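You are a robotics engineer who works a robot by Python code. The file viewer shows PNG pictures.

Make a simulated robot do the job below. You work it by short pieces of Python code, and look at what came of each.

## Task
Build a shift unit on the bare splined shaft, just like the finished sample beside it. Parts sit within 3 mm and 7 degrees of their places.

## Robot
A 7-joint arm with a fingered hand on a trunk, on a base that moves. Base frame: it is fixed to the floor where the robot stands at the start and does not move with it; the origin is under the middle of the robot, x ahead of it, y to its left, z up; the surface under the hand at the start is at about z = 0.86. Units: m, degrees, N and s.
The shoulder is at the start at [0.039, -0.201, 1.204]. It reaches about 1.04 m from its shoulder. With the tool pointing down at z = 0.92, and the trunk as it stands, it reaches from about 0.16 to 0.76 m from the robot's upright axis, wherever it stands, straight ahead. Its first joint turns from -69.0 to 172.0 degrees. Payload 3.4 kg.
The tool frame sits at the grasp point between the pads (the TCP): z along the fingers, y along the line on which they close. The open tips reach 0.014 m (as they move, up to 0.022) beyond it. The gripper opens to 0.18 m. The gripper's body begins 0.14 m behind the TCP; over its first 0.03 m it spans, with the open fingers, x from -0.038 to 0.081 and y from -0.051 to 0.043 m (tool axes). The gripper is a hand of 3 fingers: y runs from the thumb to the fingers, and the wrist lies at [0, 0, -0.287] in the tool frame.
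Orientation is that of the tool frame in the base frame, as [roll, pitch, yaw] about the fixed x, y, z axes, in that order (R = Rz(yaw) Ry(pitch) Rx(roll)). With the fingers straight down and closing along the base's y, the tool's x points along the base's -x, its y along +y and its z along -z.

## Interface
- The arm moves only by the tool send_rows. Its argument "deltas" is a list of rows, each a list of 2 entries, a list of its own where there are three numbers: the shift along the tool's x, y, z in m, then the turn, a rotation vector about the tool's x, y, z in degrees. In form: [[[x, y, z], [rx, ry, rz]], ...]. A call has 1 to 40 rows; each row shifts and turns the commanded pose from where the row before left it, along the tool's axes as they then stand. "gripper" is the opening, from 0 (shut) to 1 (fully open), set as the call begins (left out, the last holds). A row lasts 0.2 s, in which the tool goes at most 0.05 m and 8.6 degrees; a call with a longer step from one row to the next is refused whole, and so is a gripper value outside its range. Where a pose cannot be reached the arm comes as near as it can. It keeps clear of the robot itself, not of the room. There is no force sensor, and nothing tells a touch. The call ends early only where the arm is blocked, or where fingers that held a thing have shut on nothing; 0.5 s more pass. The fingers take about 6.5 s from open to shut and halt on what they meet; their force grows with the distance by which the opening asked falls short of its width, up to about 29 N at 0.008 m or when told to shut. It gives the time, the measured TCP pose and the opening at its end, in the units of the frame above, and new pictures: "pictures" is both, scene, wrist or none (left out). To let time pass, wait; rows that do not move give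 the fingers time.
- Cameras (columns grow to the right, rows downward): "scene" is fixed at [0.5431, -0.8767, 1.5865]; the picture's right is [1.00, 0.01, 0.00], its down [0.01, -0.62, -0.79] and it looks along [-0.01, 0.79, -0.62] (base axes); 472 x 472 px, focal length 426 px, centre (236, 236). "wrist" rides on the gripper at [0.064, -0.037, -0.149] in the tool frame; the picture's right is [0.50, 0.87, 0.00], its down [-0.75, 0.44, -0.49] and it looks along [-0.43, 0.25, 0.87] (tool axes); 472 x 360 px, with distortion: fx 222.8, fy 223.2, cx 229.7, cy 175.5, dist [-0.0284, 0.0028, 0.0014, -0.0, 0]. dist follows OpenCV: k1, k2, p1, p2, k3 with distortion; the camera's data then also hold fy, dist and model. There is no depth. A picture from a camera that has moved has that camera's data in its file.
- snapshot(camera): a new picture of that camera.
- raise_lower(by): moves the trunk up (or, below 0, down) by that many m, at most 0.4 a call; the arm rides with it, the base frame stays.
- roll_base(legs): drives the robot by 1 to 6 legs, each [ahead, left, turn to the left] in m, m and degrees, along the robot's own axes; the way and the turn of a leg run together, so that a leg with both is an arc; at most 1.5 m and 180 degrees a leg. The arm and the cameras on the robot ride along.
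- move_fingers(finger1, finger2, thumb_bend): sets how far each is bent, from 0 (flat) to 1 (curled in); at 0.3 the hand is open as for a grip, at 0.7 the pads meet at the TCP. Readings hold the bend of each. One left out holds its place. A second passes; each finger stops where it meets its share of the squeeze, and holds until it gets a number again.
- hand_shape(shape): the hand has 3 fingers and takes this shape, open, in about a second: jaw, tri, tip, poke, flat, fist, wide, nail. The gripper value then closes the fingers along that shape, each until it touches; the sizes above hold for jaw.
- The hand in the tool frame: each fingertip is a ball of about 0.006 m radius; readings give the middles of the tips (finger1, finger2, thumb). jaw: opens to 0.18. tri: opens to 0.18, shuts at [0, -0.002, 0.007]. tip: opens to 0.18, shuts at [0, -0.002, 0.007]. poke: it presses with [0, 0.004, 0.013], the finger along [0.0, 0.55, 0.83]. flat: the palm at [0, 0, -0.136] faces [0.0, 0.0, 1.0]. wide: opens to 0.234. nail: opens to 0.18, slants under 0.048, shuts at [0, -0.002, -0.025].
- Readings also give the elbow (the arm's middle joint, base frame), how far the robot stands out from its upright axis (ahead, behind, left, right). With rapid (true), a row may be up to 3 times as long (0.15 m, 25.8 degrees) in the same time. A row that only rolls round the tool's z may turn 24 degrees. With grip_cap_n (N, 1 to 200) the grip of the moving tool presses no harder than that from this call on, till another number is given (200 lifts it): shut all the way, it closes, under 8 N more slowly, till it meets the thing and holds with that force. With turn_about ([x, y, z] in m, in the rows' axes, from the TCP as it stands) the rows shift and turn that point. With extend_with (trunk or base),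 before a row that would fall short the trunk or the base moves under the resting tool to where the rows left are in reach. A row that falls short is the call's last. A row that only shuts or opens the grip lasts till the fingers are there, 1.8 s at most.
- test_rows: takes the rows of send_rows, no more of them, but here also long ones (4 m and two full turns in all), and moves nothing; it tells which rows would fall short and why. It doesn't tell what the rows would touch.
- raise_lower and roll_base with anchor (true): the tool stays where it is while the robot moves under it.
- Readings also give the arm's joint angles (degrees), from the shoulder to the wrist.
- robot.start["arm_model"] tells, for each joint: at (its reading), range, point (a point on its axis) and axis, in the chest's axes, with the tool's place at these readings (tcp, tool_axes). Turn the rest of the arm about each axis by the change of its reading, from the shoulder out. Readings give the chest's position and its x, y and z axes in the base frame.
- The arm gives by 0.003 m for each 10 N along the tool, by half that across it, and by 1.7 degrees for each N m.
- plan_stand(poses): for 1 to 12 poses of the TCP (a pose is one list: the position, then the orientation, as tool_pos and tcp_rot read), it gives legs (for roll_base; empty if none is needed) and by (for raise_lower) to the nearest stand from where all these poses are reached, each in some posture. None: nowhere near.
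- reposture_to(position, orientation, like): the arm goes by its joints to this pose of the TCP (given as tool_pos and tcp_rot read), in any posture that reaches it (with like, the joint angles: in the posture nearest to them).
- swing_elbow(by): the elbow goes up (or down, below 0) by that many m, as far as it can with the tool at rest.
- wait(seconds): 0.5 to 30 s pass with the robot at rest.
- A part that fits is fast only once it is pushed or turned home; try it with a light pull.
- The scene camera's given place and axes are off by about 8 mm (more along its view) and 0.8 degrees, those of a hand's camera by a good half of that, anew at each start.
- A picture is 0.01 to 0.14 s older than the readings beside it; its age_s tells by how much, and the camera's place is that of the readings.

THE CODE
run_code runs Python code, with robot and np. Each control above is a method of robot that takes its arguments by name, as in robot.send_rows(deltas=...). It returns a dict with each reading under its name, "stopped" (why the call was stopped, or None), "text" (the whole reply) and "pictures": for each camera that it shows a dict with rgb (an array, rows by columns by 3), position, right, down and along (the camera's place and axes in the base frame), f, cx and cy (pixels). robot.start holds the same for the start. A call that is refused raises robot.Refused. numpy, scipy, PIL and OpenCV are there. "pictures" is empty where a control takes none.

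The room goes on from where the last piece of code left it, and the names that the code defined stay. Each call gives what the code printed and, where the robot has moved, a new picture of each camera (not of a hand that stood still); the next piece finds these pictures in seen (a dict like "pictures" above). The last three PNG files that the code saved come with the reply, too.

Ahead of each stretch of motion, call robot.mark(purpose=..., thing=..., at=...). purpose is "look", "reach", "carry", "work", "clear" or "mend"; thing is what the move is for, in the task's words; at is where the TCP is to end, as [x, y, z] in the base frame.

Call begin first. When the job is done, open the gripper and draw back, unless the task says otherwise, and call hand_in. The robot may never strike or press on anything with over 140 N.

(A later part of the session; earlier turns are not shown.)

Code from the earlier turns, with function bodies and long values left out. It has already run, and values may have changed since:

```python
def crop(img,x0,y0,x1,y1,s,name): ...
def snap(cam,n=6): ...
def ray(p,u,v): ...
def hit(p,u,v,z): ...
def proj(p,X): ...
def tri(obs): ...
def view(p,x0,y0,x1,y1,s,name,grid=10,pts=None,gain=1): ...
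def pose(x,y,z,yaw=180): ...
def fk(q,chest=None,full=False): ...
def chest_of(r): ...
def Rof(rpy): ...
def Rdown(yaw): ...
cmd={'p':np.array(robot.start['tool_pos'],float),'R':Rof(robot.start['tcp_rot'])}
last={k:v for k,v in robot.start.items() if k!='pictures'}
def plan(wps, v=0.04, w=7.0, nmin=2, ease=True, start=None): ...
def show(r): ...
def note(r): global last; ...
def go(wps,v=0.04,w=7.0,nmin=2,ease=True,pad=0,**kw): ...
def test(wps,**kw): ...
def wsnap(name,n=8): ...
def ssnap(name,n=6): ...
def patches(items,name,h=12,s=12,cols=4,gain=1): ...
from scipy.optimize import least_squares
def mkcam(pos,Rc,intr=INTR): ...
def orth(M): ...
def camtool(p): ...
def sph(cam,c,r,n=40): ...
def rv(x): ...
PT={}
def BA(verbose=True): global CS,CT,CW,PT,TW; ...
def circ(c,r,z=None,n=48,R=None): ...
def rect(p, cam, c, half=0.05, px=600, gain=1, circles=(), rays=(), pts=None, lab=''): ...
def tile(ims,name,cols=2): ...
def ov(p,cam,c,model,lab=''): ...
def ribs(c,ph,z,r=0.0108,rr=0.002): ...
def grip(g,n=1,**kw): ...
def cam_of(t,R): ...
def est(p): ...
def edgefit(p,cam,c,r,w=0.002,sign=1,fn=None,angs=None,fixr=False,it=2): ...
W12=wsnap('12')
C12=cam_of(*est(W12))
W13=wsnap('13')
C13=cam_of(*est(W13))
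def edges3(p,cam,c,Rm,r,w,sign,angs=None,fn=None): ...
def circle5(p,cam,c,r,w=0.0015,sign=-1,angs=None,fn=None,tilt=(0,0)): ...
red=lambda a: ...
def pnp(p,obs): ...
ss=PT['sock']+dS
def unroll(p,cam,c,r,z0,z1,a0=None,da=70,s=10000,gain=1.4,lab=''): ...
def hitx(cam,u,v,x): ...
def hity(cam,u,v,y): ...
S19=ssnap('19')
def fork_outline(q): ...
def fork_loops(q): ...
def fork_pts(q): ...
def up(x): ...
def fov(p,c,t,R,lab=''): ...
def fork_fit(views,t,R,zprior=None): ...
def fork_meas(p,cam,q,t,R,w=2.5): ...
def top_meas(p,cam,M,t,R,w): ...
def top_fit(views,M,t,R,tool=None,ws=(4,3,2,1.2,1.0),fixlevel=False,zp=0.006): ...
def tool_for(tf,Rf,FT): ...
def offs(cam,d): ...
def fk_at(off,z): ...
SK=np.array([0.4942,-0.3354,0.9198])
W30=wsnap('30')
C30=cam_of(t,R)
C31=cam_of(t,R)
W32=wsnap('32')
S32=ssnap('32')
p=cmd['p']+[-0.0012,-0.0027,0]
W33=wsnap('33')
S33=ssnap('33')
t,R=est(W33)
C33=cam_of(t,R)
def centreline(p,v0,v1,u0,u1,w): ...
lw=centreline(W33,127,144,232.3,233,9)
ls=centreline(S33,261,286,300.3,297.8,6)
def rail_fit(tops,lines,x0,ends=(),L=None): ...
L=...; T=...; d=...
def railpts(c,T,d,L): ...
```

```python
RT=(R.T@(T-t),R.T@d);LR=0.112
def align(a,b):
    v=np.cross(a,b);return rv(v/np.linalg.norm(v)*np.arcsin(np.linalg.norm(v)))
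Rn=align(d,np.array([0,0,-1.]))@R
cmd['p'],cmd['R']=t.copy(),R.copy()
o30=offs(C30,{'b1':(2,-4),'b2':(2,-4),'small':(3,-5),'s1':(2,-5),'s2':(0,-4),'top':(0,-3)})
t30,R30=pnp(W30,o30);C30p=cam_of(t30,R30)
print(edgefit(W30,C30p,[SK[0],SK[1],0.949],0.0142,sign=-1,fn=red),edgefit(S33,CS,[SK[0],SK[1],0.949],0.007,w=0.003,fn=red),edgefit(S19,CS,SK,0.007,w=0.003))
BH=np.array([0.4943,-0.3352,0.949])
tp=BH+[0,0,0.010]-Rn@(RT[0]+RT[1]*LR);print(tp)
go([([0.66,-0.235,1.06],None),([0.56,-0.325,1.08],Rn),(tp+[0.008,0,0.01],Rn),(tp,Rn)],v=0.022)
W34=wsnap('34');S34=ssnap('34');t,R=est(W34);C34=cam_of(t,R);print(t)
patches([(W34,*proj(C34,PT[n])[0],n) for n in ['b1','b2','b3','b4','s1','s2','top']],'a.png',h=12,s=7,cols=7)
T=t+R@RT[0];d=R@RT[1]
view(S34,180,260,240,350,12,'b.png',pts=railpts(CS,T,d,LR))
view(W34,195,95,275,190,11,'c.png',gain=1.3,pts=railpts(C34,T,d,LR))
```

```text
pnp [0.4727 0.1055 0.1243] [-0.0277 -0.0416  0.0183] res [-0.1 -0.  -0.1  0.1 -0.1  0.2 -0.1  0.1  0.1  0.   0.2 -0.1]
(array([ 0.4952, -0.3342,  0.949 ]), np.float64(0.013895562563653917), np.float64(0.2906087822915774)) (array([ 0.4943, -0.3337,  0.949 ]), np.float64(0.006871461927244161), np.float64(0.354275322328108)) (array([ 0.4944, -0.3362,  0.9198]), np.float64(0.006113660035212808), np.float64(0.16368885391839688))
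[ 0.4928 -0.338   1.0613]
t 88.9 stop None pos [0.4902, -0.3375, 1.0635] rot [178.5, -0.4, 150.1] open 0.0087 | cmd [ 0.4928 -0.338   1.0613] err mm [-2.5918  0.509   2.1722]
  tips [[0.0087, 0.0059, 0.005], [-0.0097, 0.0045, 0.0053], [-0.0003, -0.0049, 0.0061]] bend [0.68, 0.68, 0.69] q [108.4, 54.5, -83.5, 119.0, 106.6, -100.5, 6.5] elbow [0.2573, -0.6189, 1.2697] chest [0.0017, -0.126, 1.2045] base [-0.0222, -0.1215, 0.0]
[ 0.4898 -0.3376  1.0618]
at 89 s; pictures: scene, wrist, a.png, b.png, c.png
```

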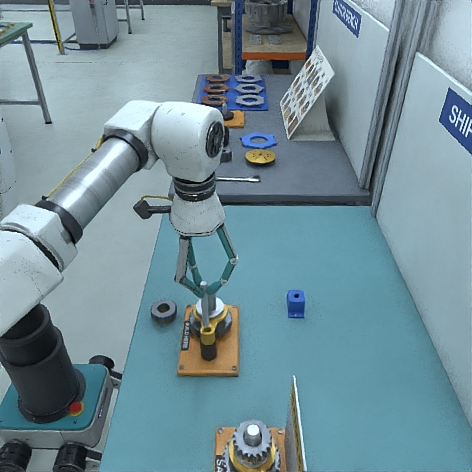

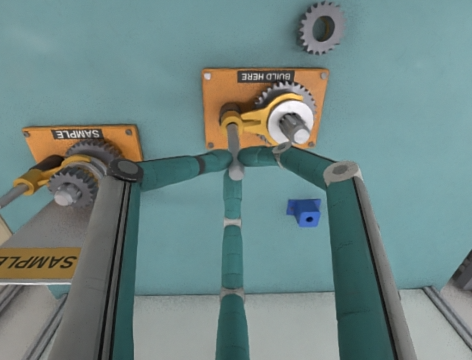

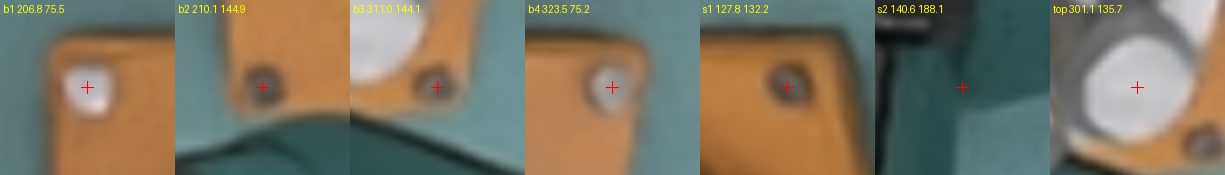

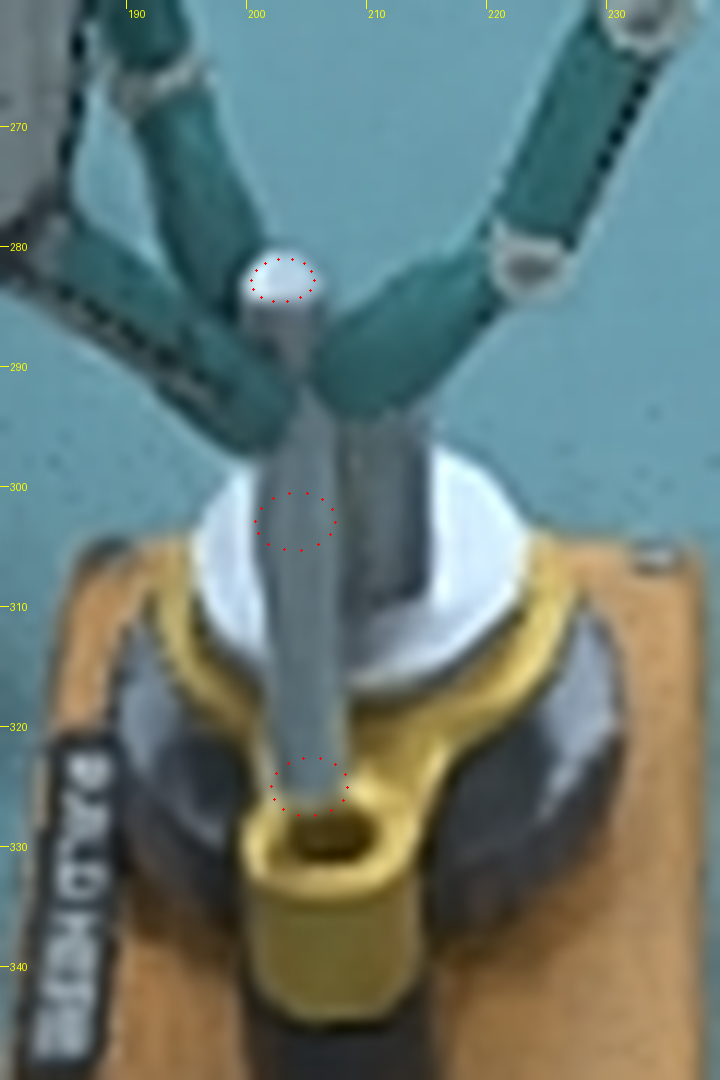

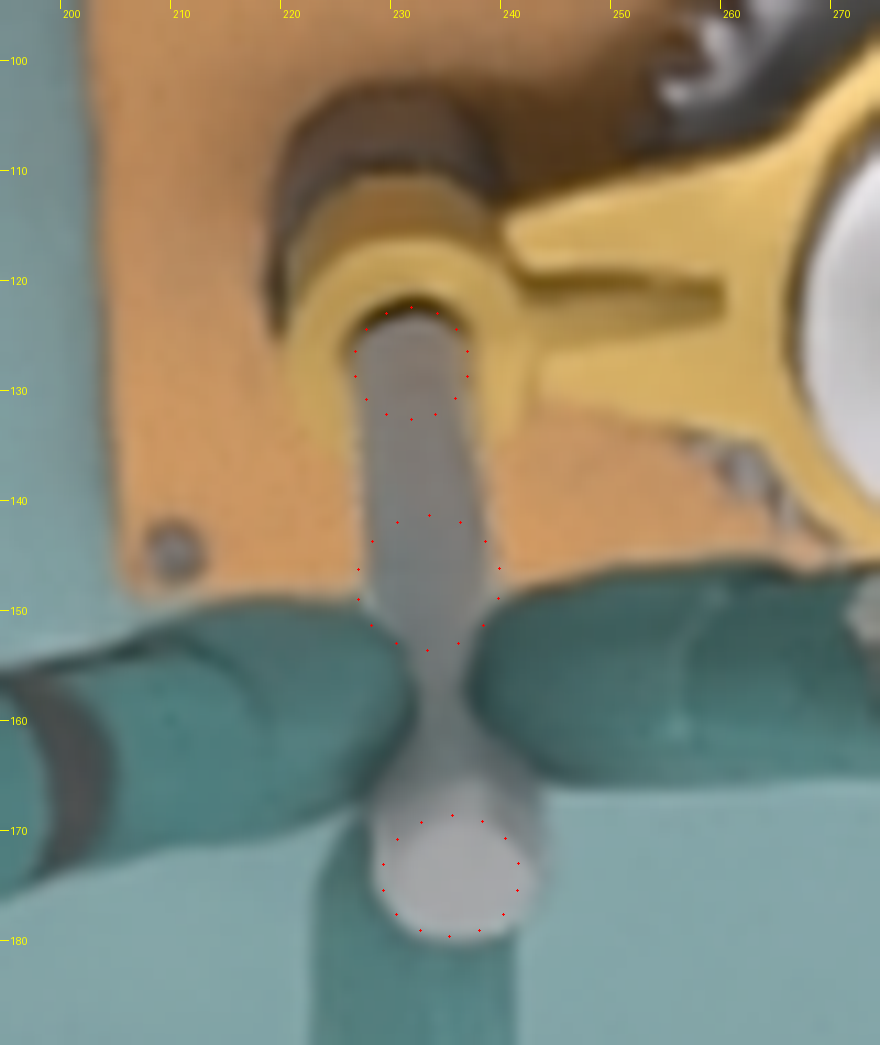

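```python
print('rail top',T,'tip',T+d*LR,np.degrees(d[:2]))
print('boss',tri([(C34,231.8,126.7),(CS,207.0,329.0),(C30p,*proj(C30p,[0.4952,-0.3342,0.949])[0])]))
for z in (0.949,0.950,0.951):
    print(z,edgefit(W34,C34,[SK[0],SK[1],z],0.014,sign=-1,fn=lambda a:a[...,1],angs=np.r_[np.arange(115,325,4)],fixr=True)[0],edgefit(W30,C30p,[SK[0],SK[1],z],0.014,sign=-1,fn=lambda a:a[...,1],fixr=True)[0],edgefit(S33,CS,[SK[0],SK[1],z],0.007,w=0.003,fn=red)[0])
f=S34['f32']
for v in (282,300,305,310,314,319,321,323,329,330,336,339,350,353):print(v,f[v,196:218,0].round(0).astype(int))
tile([rect(W34,C34,[SK[0],SK[1],0.950],0.025,500,circles=[0.007,0.014]),rect(W34,C34,SK,0.025,500,1.4,circles=[0.014,0.016]),rect(W30,C30p,[SK[0],SK[1],0.950],0.025,500,circles=[0.007,0.014]),rect(W30,C30p,SK,0.025,500,1.4,circles=[0.014,0.016]),rect(S33,CS,[SK[0],SK[1],0.950],0.025,500,circles=[0.007,0.014]),rect(S33,CS,SK,0.025,500,1.4,circles=[0.014,0.016])],'a.png',2)
view(W34,0,110,150,290,7,'b.png',pts=np.array([proj(C34,[ss[0],ss[1],z])[0] for z in (0.95,0.96,0.97,0.98,0.99,1.0)]))
```

```text
rail top [ 0.4914 -0.3348  1.0714] tip [ 0.4913 -0.3345  0.9594] [-0.0417  0.122 ]
boss (array([ 0.4941, -0.3345,  0.9503]), [np.float64(0.0004726090800706311), np.float64(6.754115283442099e-05), np.float64(0.0004560711628165157)])
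0.949 [ 0.4952 -0.3341  0.949 ] [ 0.495  -0.3341  0.949 ] [ 0.4943 -0.3337  0.949 ]
0.95 [ 0.495  -0.3341  0.95  ] [ 0.4946 -0.3344  0.95  ] [ 0.4943 -0.3346  0.95  ]
0.951 [ 0.4947 -0.3341  0.951 ] [ 0.4942 -0.3347  0.951 ] [ 0.4945 -0.3353  0.951 ]
282 [ 38  44  43  27  70 197 193 180 179 164 113  97 102 104 104 110 110  92
  64  59  54  45]
300 [104 109 125 191 195 112  77  93  93  90  97 102  70  77  84  87  86  74
  59  89 212 215]
305 [208 193 175 189 195  93  83  95  94  94  96 102  78  64  77  85  83  67
  54  77 183 219]
310 [ 90 186 203 189 187 196  81  86  94  93  95 100  66  58  66  61  80  94
 119 150 199 201]
314 [109  73  79  86 111 135 116  84  92  92  96  98  82  75  84 106 132 161
 180 195 202 182]
319 [ 69  82 104 118 106  96  97  88  86  86  92 112 113  65  64  70  76  95
 124 146 150 153]
321 [ 50  54  58  69  88 114  97  83  90  90  95 113 123  98  99 106 118 140
 160 160 170 149]
323 [ 40  38  38  36  56 124 136  82  86  91  95 105 118 121 144 137 143 154
 165 185 218 118]
329 [ 69  94  75  50 151 210 179 135  76  69  71  66  66  65  72 133 206 220
 198  73  43  50]
330 [ 39  56  58  49 165 222 151 110  74  63  70  62  58  56  72 154 209 220
 148  40  39  47]
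336 [ 64  48  38  36  66  93  98  98 101 102 101 101 102 104 106 108 110 119
 115  48  42  43]
339 [ 77  72  62  64  60 100 106 103 102 102 104 105 106 106 106 110 112 115
 110  73  60  74]
350 [144 133 131 140 114  55  49  41  38  36  35  36  38  39  40  42  46  46
  47  51  73 114]
353 [147 146 132 133 118  58  47  44  42  40  40  39  39  40  41  41  44  46
  49  45  73 126]
at 89 s; pictures: a.png, b.png
```

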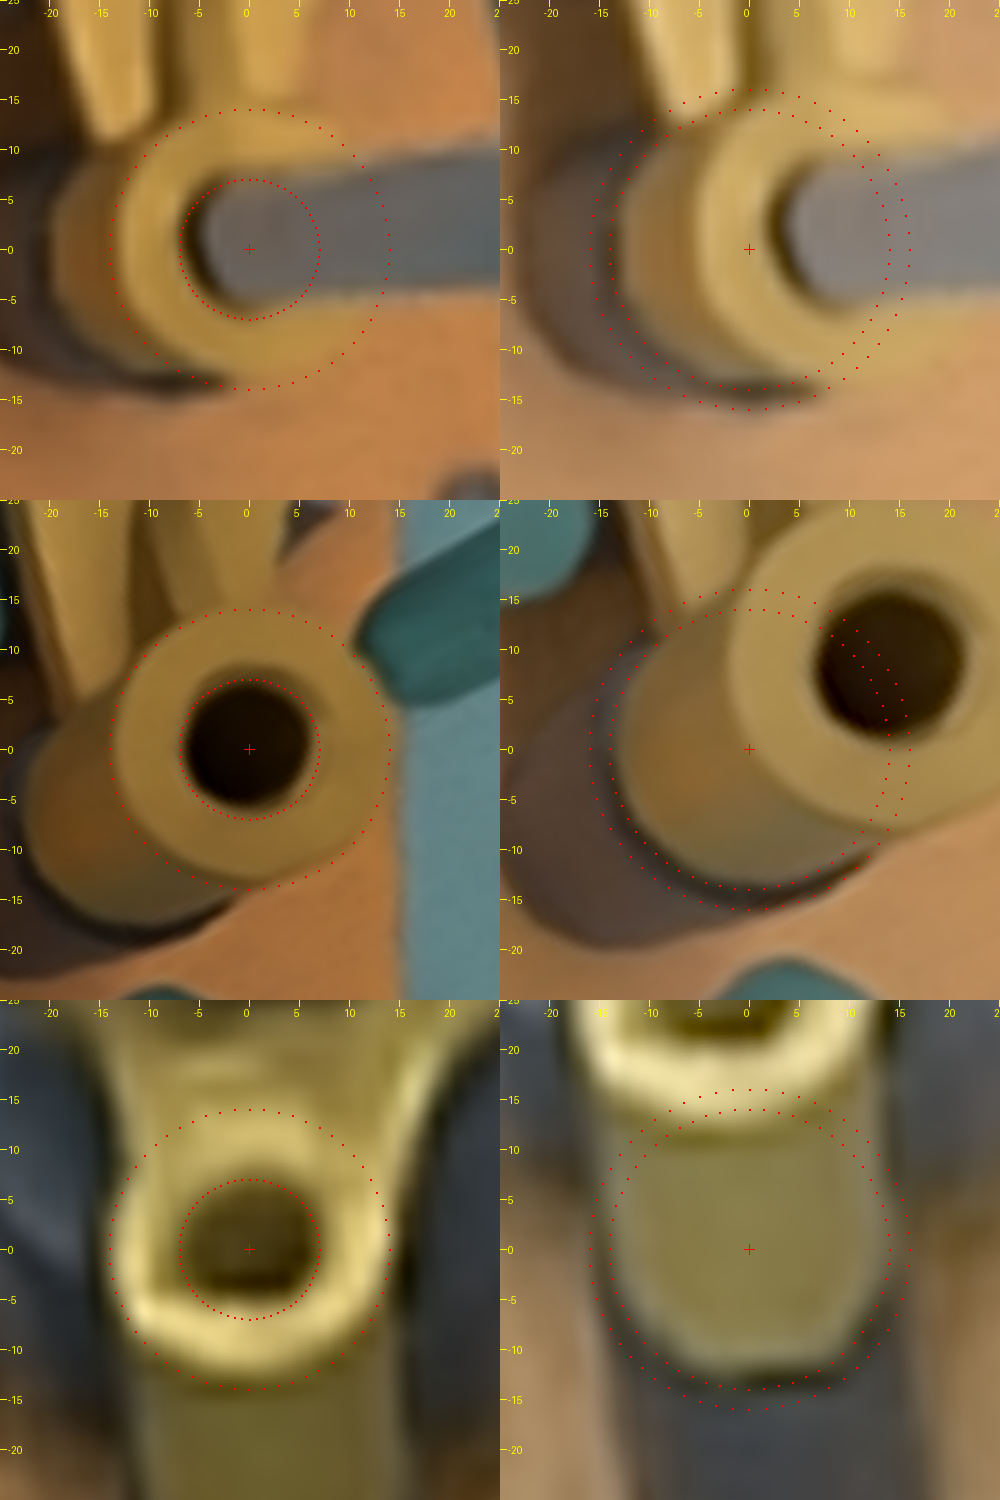

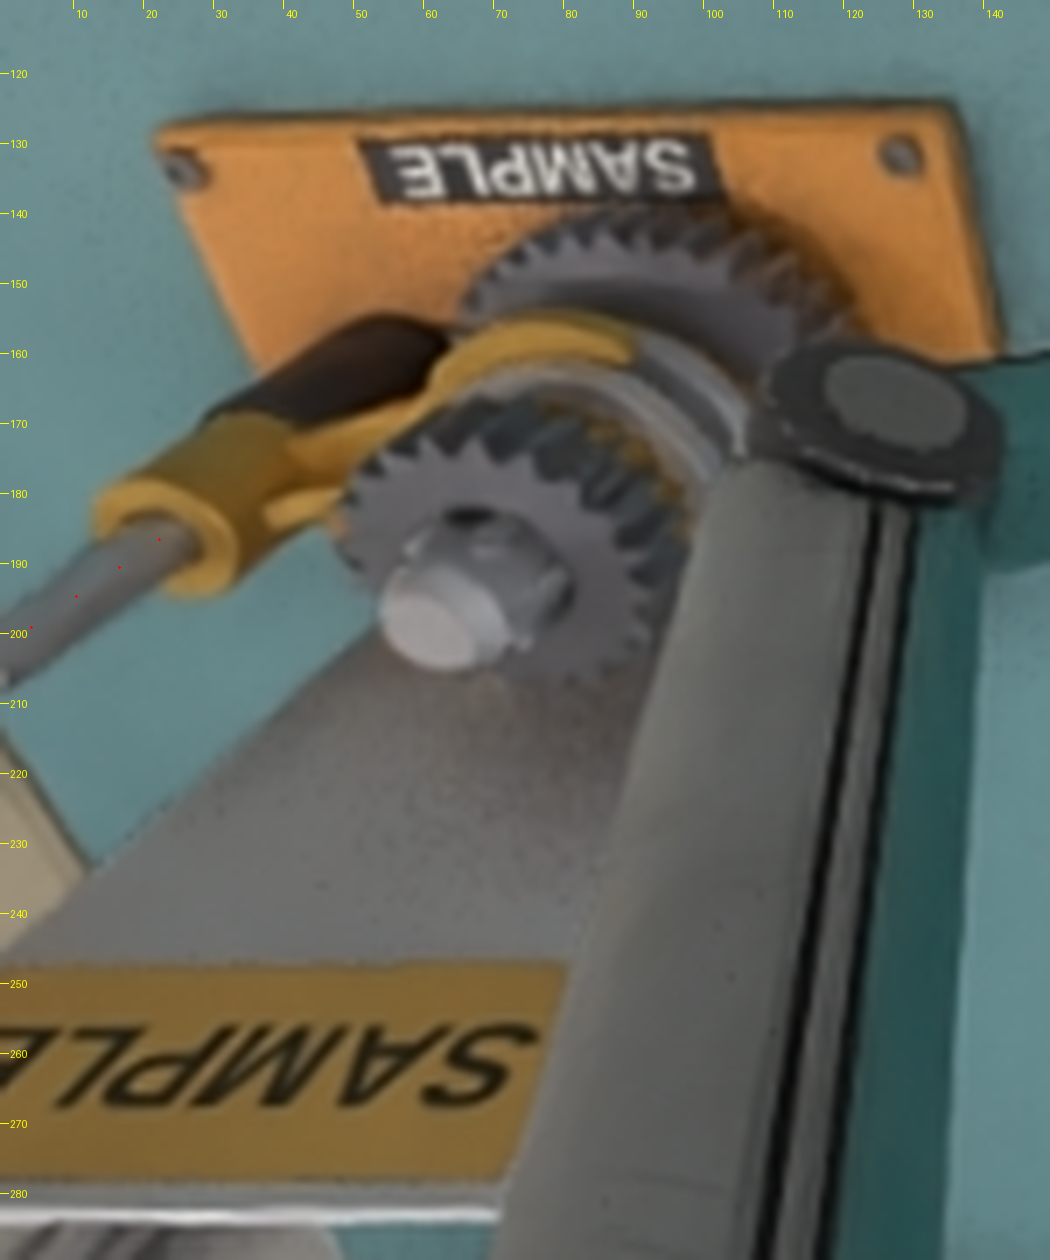

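```python
cmd['p'],cmd['R']=t.copy(),R.copy()
xy=t[:2]+[0.0031,0.0]
go([([*xy,t[2]-0.004],None),([*xy,t[2]-0.017],None)],v=0.003)
W35=wsnap('35');S35=ssnap('35');t,R=est(W35);C35=cam_of(t,R);print(t)
T=t+R@RT[0];d=R@RT[1];print(T,T+d*LR)
view(S35,180,260,240,350,12,'b.png',pts=railpts(CS,T,d,LR))
view(W35,195,95,275,190,11,'c.png',gain=1.3,pts=railpts(C35,T,d,LR))
```

```text
t 90.9 stop None pos [0.4925, -0.3386, 1.0466] rot [178.5, -0.4, 150.0] open 0.0084 | cmd [ 0.4929 -0.3376  1.0448] err mm [-0.4388 -1.0406  1.8449]
  tips [[0.0087, 0.0059, 0.005], [-0.0091, 0.0058, 0.0057], [-0.0003, -0.0049, 0.0061]] bend [0.68, 0.68, 0.69] q [107.6, 54.7, -85.5, 119.2, 104.9, -98.5, 5.9] elbow [0.2551, -0.6186, 1.2663] chest [0.0011, -0.1277, 1.2059] base [-0.0222, -0.1215, 0.0]
[ 0.4939 -0.3381  1.0458]
[ 0.4954 -0.3353  1.0555] [ 0.4953 -0.335   0.9435]
at 91 s; pictures: scene, wrist, b.png, c.png
```

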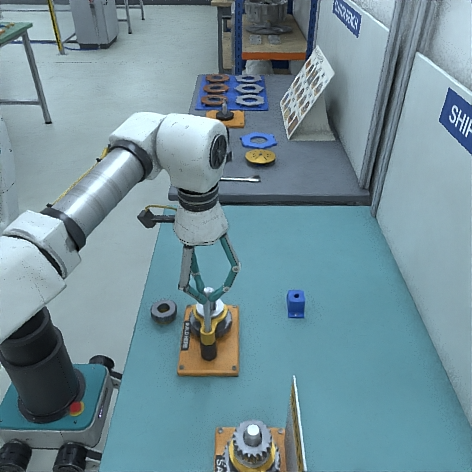

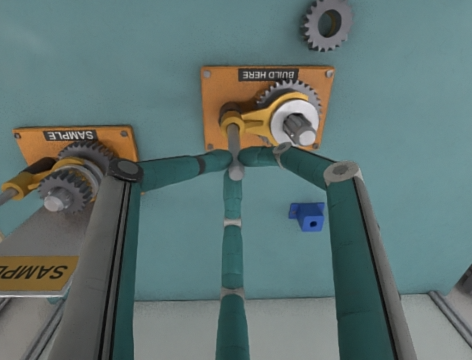

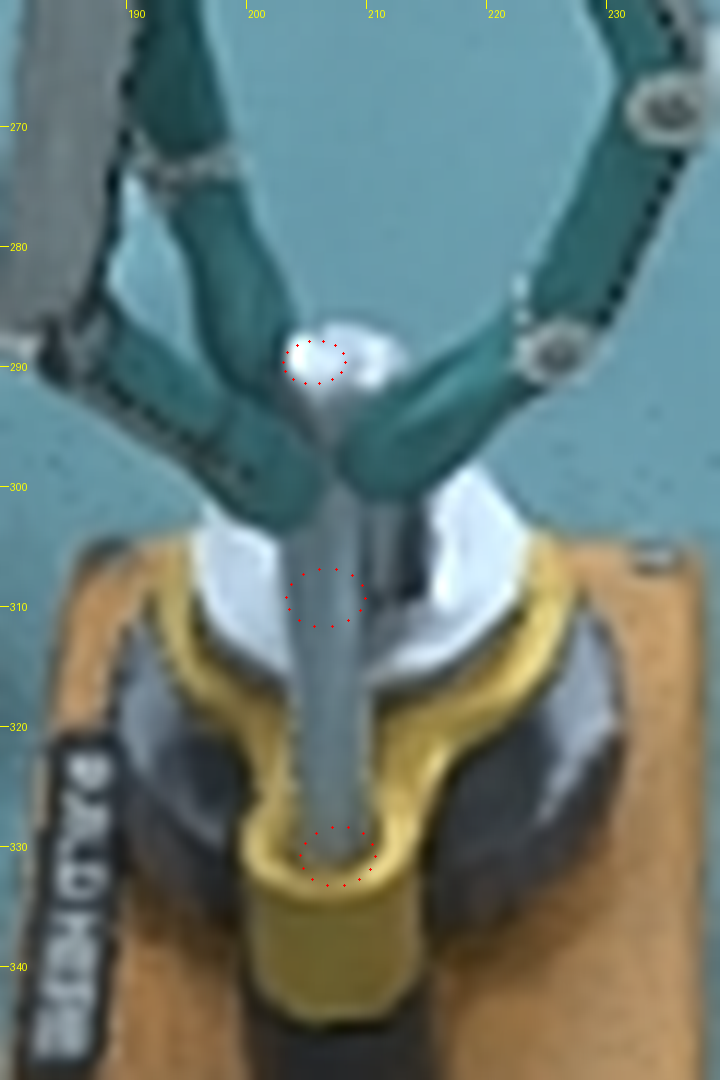

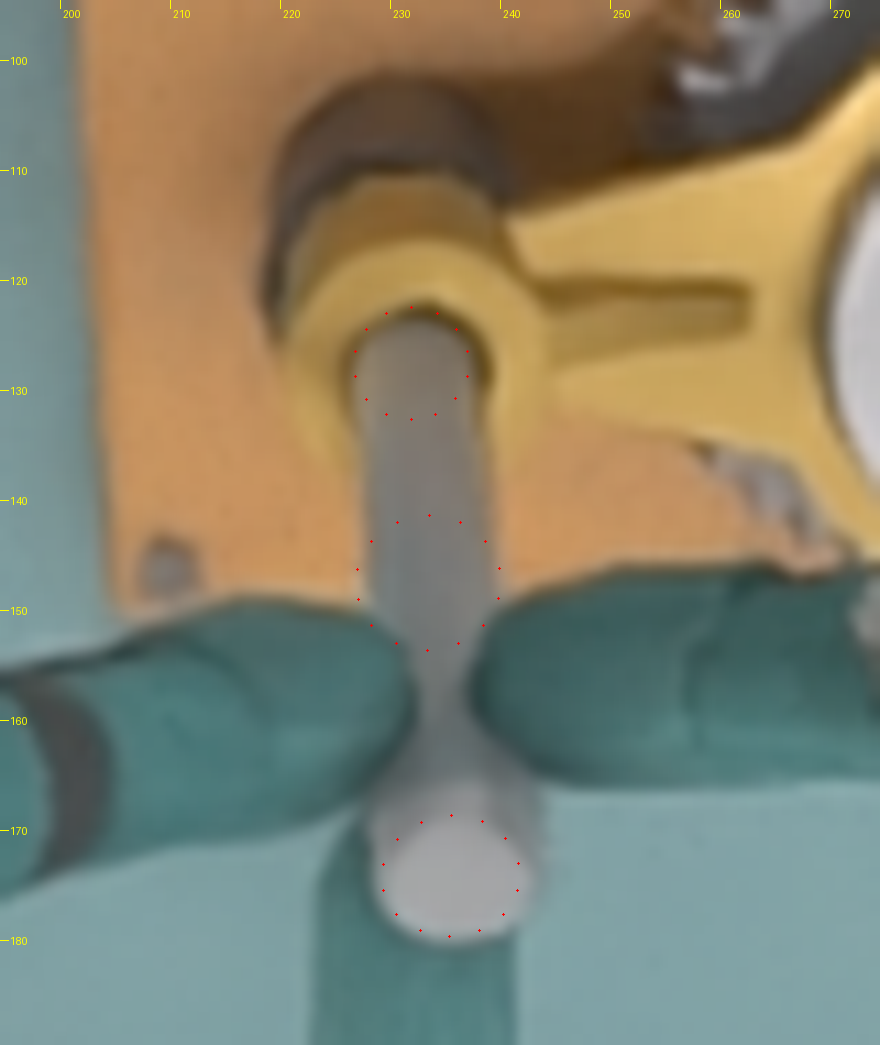

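```python
xy=xy+[-0.0008,-0.0004]
go([([*xy,1.032],None),([*xy,1.012],None)],v=0.004)
W36=wsnap('36');S36=ssnap('36');t,R=est(W36);C36=cam_of(t,R);print(t)
T=t+R@RT[0];d=R@RT[1];print(T,T+d*LR)
view(S36,180,270,240,360,12,'b.png',pts=railpts(CS,T,d,LR))
view(W36,195,95,275,190,11,'c.png',gain=1.3,pts=railpts(C36,T,d,LR))
```

```text
t 93.5 stop None pos [0.4926, -0.3386, 1.0133] rot [178.6, -0.3, 150.1] open 0.0079 | cmd [ 0.4921 -0.338   1.012 ] err mm [ 0.4612 -0.6406  1.3   ]
  tips [[0.0087, 0.0059, 0.005], [-0.0091, 0.0058, 0.0057], [-0.0002, -0.0061, 0.0071]] bend [0.68, 0.68, 0.69] q [104.3, 55.6, -86.7, 121.1, 101.5, -95.9, 6.3] elbow [0.2538, -0.6237, 1.2519] chest [0.001, -0.1277, 1.2059] base [-0.0222, -0.1215, 0.0]
[ 0.4922 -0.3385  1.0125]
[ 0.4937 -0.3357  1.0222] [ 0.4936 -0.3356  0.9102]
at 93 s; pictures: scene, wrist, b.png, c.png
```

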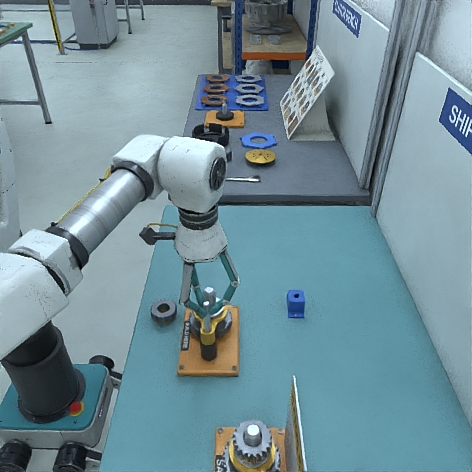

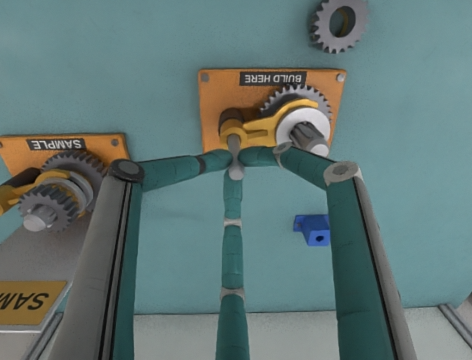

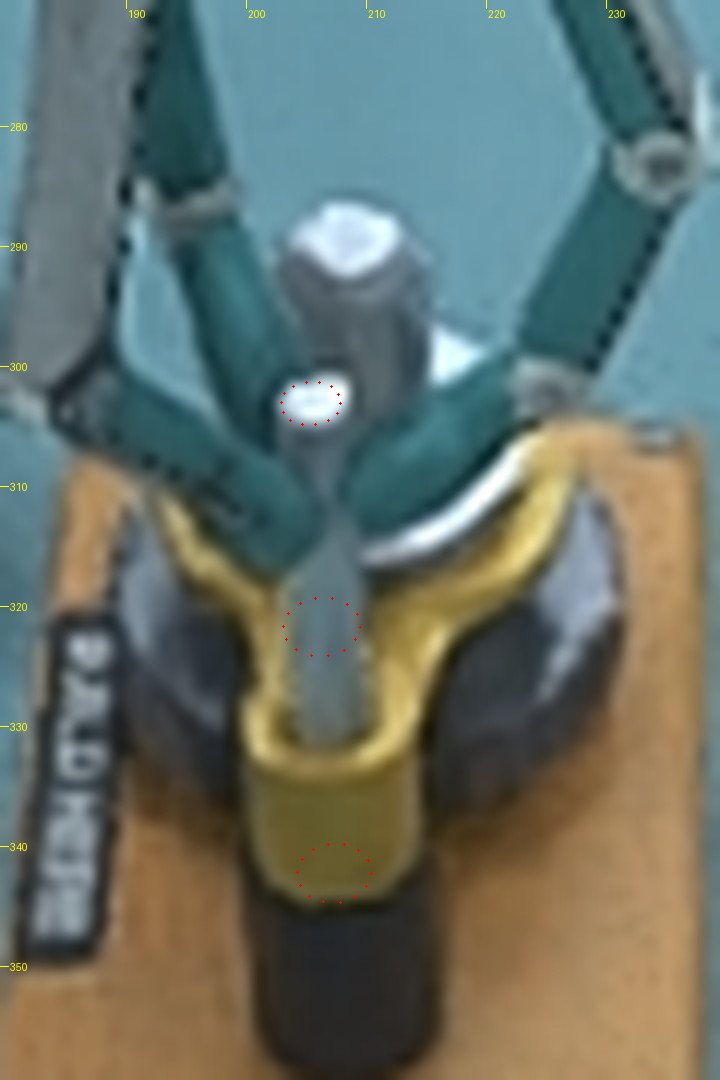

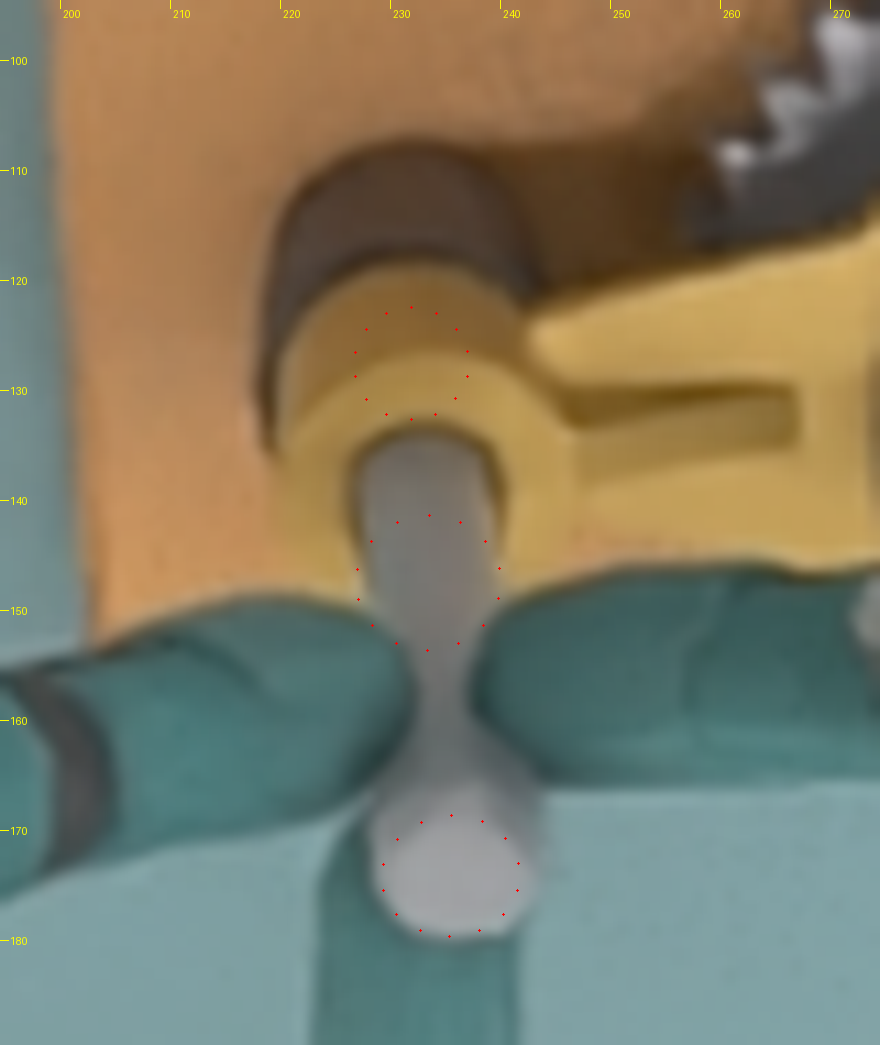

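```python
robot.mark(purpose='work',thing='shift rail',at=[xy[0],xy[1],0.977])
go([([*xy,0.974],None)],v=0.006)
W37=wsnap('37');S37=ssnap('37');t,R=est(W37);C37=cam_of(t,R);print(t)
T=t+R@RT[0];d=R@RT[1];print(T,T+d*LR)
view(S37,180,270,240,360,12,'b.png',pts=railpts(CS,T,d,LR))
view(W37,195,105,275,200,11,'c.png',gain=1.3,pts=railpts(C37,T,d,LR))
view(W34,0,170,45,220,18,'a.png',pts=np.vstack([proj(C34,circ(ss,0.006,z,n=30)) for z in (0.95,0.98,0.985,0.99)]))
```

```text
t 95.7 stop None pos [0.494, -0.3376, 0.9856] rot [178.2, 0.1, 150.1] open 0.0121 | cmd [ 0.4921 -0.338   0.974 ] err mm [ 1.8612  0.3594 11.6   ]
  tips [[0.009, 0.0062, 0.0051], [-0.0096, 0.0049, 0.0049], [0.0003, -0.0057, 0.0056]] bend [0.69, 0.69, 0.68] q [101.2, 56.1, -87.8, 122.1, 97.7, -93.4, 6.3] elbow [0.2533, -0.6223, 1.2361] chest [-0.0018, -0.1266, 1.2067] base [-0.0222, -0.1215, 0.0]
[ 0.4936 -0.3375  0.9851]
[ 0.4951 -0.3348  0.9948] [ 0.496  -0.3344  0.8828]
at 96 s; pictures: scene, wrist, b.png, c.png, a.png
```

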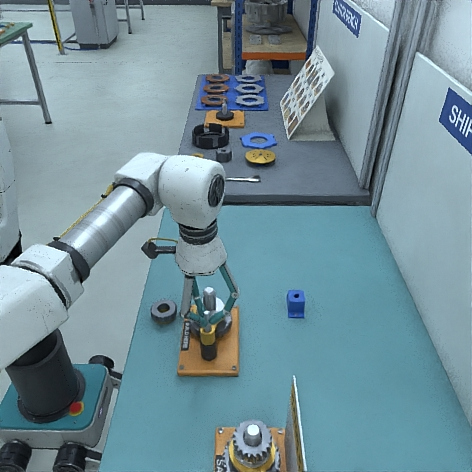

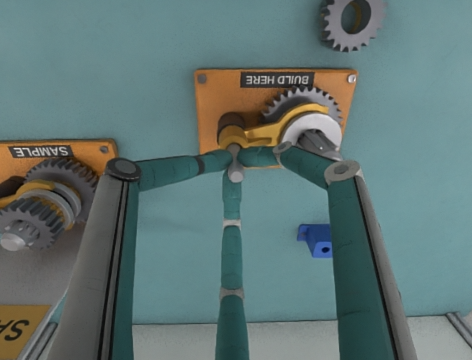

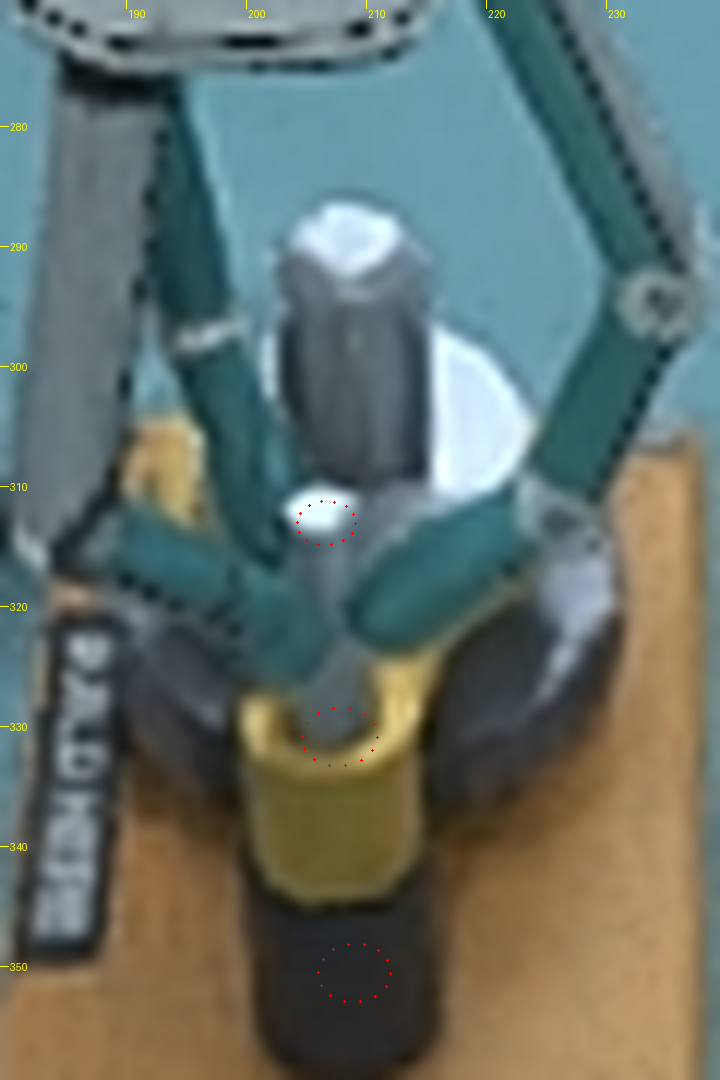

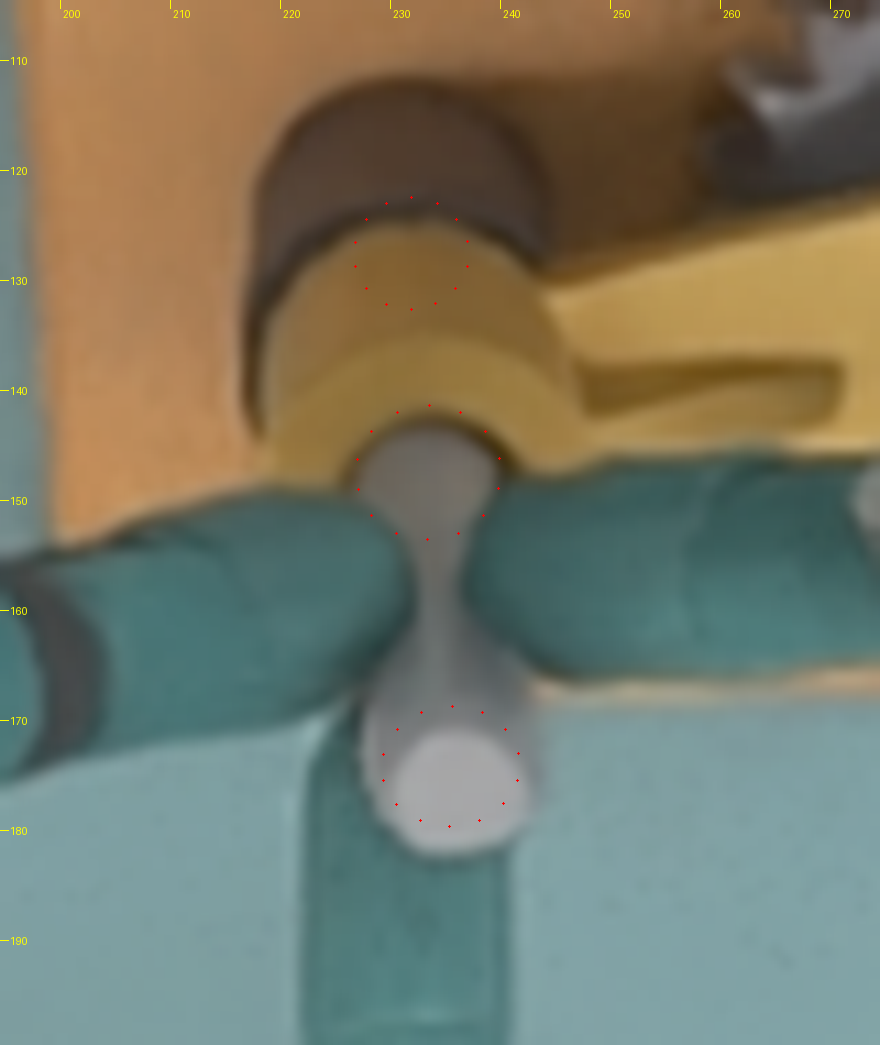

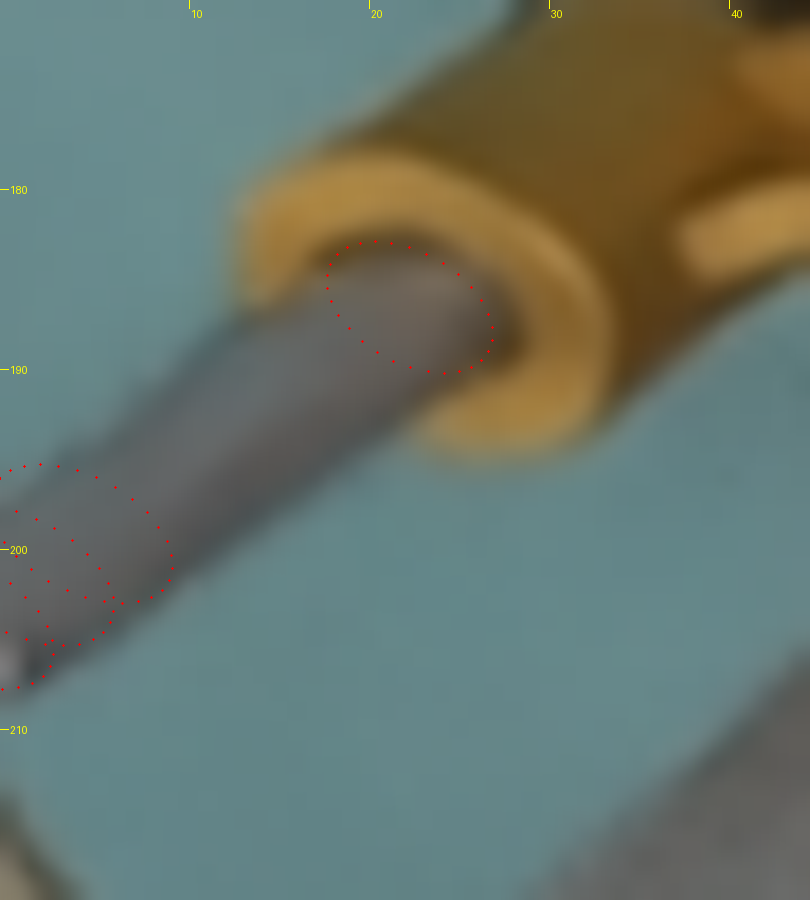

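```python
print(tri([(C37,235.8,176.6),(CS,206.3,312.0)]),hity(CS,206.3,312.0,SK[1]))
RL2=np.array([0.6832,-0.1888,0.9725])
tile([unroll(W34,C34,ss,0.006,0.965,1.01,da=88,lab='sample w34'),unroll(W37,C37,SK,0.006,0.965,1.01,da=88,lab='mine'),unroll(W13,C13,RL2,0.006,0.94,0.985,da=88,lab='holder'),unroll(W12,C12,RL2,0.006,0.94,0.985,da=88,lab='holder')],'a.png',4)
print(W34['rgb'][194:211,0:5,0])
for yaw in (120,135,150):
  for z in (1.03,1.05):
    c=cam_of(np.array([0.48,-0.33,z]),Rdown(yaw));print(yaw,z,proj(c,[ss[0],ss[1],0.997]))
  c=cam_of(np.array([0.387,-0.22,0.95]),Rdown(yaw));print(yaw,'sg',proj(c,[ss[0],ss[1],0.997]),proj(c,[SK[0],SK[1],0.997]))
  c=cam_of(np.array([0.42,-0.30,1.03]),Rdown(yaw));print(yaw,'way',proj(c,[ss[0],ss[1],0.997]),proj(c,[SK[0],SK[1],0.997]))
```

```text
(array([ 0.4947, -0.3349,  0.9983]), [np.float64(0.00033826614011638767), np.float64(0.0003382661401163686)]) [ 0.4945 -0.3354  0.9985]
[[100 100 101  96  94]
 [100 100  97  86  87]
 [100 101  91  88  91]
 [101  93  92  94  95]
 [ 93  95  97  96  95]
 [ 96  97  97  97  96]
 [ 97  97  97  97  95]
 [ 99  97  97  96  96]
 [ 98  97  98  96  94]
 [ 98  96  96  94  92]
 [ 95  92  93  90  87]
 [ 98  84  82  80  79]
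 [112  80  73  75  83]
 [111  74  75  93 102]
 [ 95  87  98 102 102]
 [101 100 102 100 100]
 [103 102 101  99 100]]
120 1.03 [[ 83.8906 301.6894]]
120 1.05 [[ 91.4357 288.7372]]
120 sg [[ 50.5116 410.8396]] [[179.283  337.9334]]
120 way [[100.2948 327.1603]] [[237.0055 221.6113]]
135 1.03 [[ 28.899  271.9901]]
135 1.05 [[ 40.1998 259.4966]]
135 sg [[-39.9562 385.9762]] [[134.5332 327.0409]]
135 way [[ 40.1034 302.1028]] [[216.7863 220.6404]]
150 1.03 [[-28.1171 228.3916]]
150 1.05 [[-11.84   217.0747]]
150 sg [[-151.7218  345.8022]] [[ 89.6396 308.8562]]
150 way [[-24.0358 263.816 ]] [[197.1145 215.55  ]]
at 96 s; pictures: a.png
```

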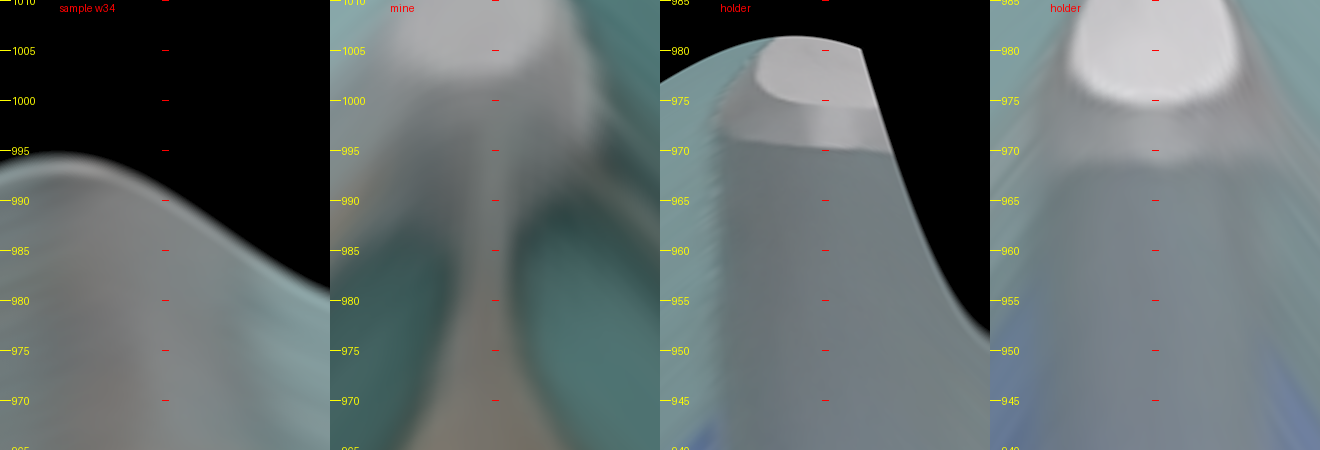

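```python
SG=PT['small'].copy()
robot.mark(purpose='clear',thing='shift rail',at=[xy[0],xy[1],1.03])
go([([*xy,0.984],None)],nmin=1,gripper=0.2,pad=4)
W38=wsnap('38');S38=ssnap('38');t,R=est(W38);C38=cam_of(t,R)
assert last['opening']>0.03
cmd['p'],cmd['R']=t.copy(),R.copy()
wp=[([t[0],t[1],1.022],None),([0.45,-0.30,1.03],Rdown(125)),([0.395,-0.228,0.99],Rdown(93)),([SG[0],SG[1],0.925],Rdown(90))]
test(wp+[([SG[0],SG[1],0.884],None)],v=0.025)
view(S38,180,270,240,360,12,'b.png')
```

```text
t 96.9 stop None pos [0.493, -0.3375, 0.9851] rot [178.4, -0.2, 150.1] open 0.0371 | cmd [ 0.4921 -0.338   0.984 ] err mm [0.8612 0.4594 1.1   ]
  tips [[0.021, 0.0133, 0.007], [-0.021, 0.0122, 0.0074], [-0.0003, -0.0243, 0.0072]] bend [0.62, 0.62, 0.62] q [101.3, 56.1, -87.6, 122.2, 98.3, -93.8, 6.4] elbow [0.2539, -0.6217, 1.2381] chest [0.0022, -0.127, 1.2053] base [-0.0221, -0.1214, 0.0]
15 every row is in reach
fingertips at the last pose, as now bent (base frame): [[0.401, -0.199, 0.877], [0.4, -0.241, 0.877], [0.364, -0.22, 0.877]]
at 97 s; pictures: scene, wrist, b.png
```

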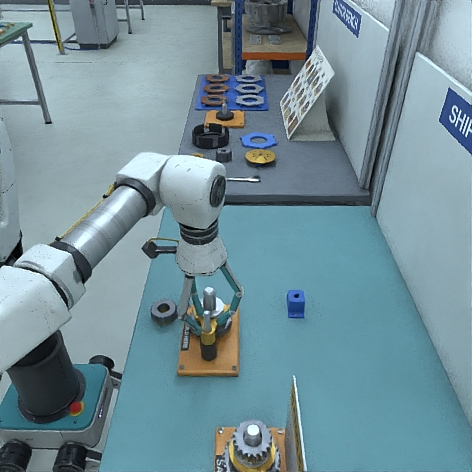

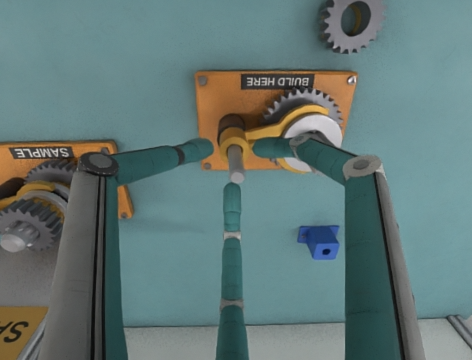

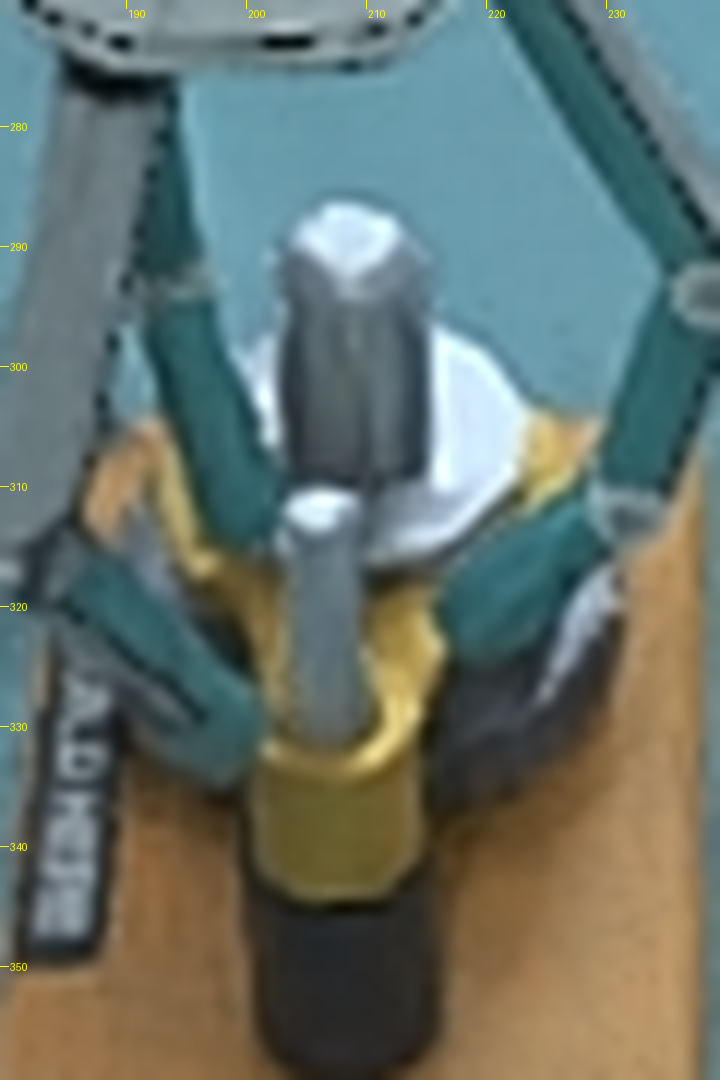

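```python
robot.mark(purpose='reach',thing='small gear',at=[SG[0],SG[1],0.884])
go(wp,v=0.022,w=6,gripper=0.45)
W39=wsnap('39');S39=ssnap('39');t,R=est(W39);C39=cam_of(t,R);print(t)
print(edgefit(W39,C39,SG,0.014,w=0.003))
tile([rect(W39,C39,SG,0.06,600,circles=[0.014,0.029])],'a.png')
view(W39,0,0,472,360,3,'b.png',grid=20)
view(S39,135,240,255,380,8,'c.png')
```

```text
t 100.7 stop None pos [0.3858, -0.2207, 0.9251] rot [179.9, 0.2, 90.0] open 0.0811 | cmd [ 0.3869 -0.2199  0.925 ] err mm [-1.106  -0.8033  0.1   ]
  tips [[0.0403, 0.0228, 0.0066], [-0.0391, 0.0238, 0.0072], [-0.0005, -0.047, 0.0069]] bend [0.52, 0.52, 0.52] q [102.1, 45.3, -96.9, 139.7, 93.0, -85.4, 93.8] elbow [0.3064, -0.5757, 1.2466] chest [0.0006, -0.1255, 1.2059] base [-0.0222, -0.1215, 0.0]
[ 0.3858 -0.2207  0.9251]
(array([ 0.387 , -0.221 ,  0.8855]), np.float64(0.01406967771218902), np.float64(0.1450076676425896))
at 101 s; pictures: scene, wrist, a.png, b.png, c.png
```

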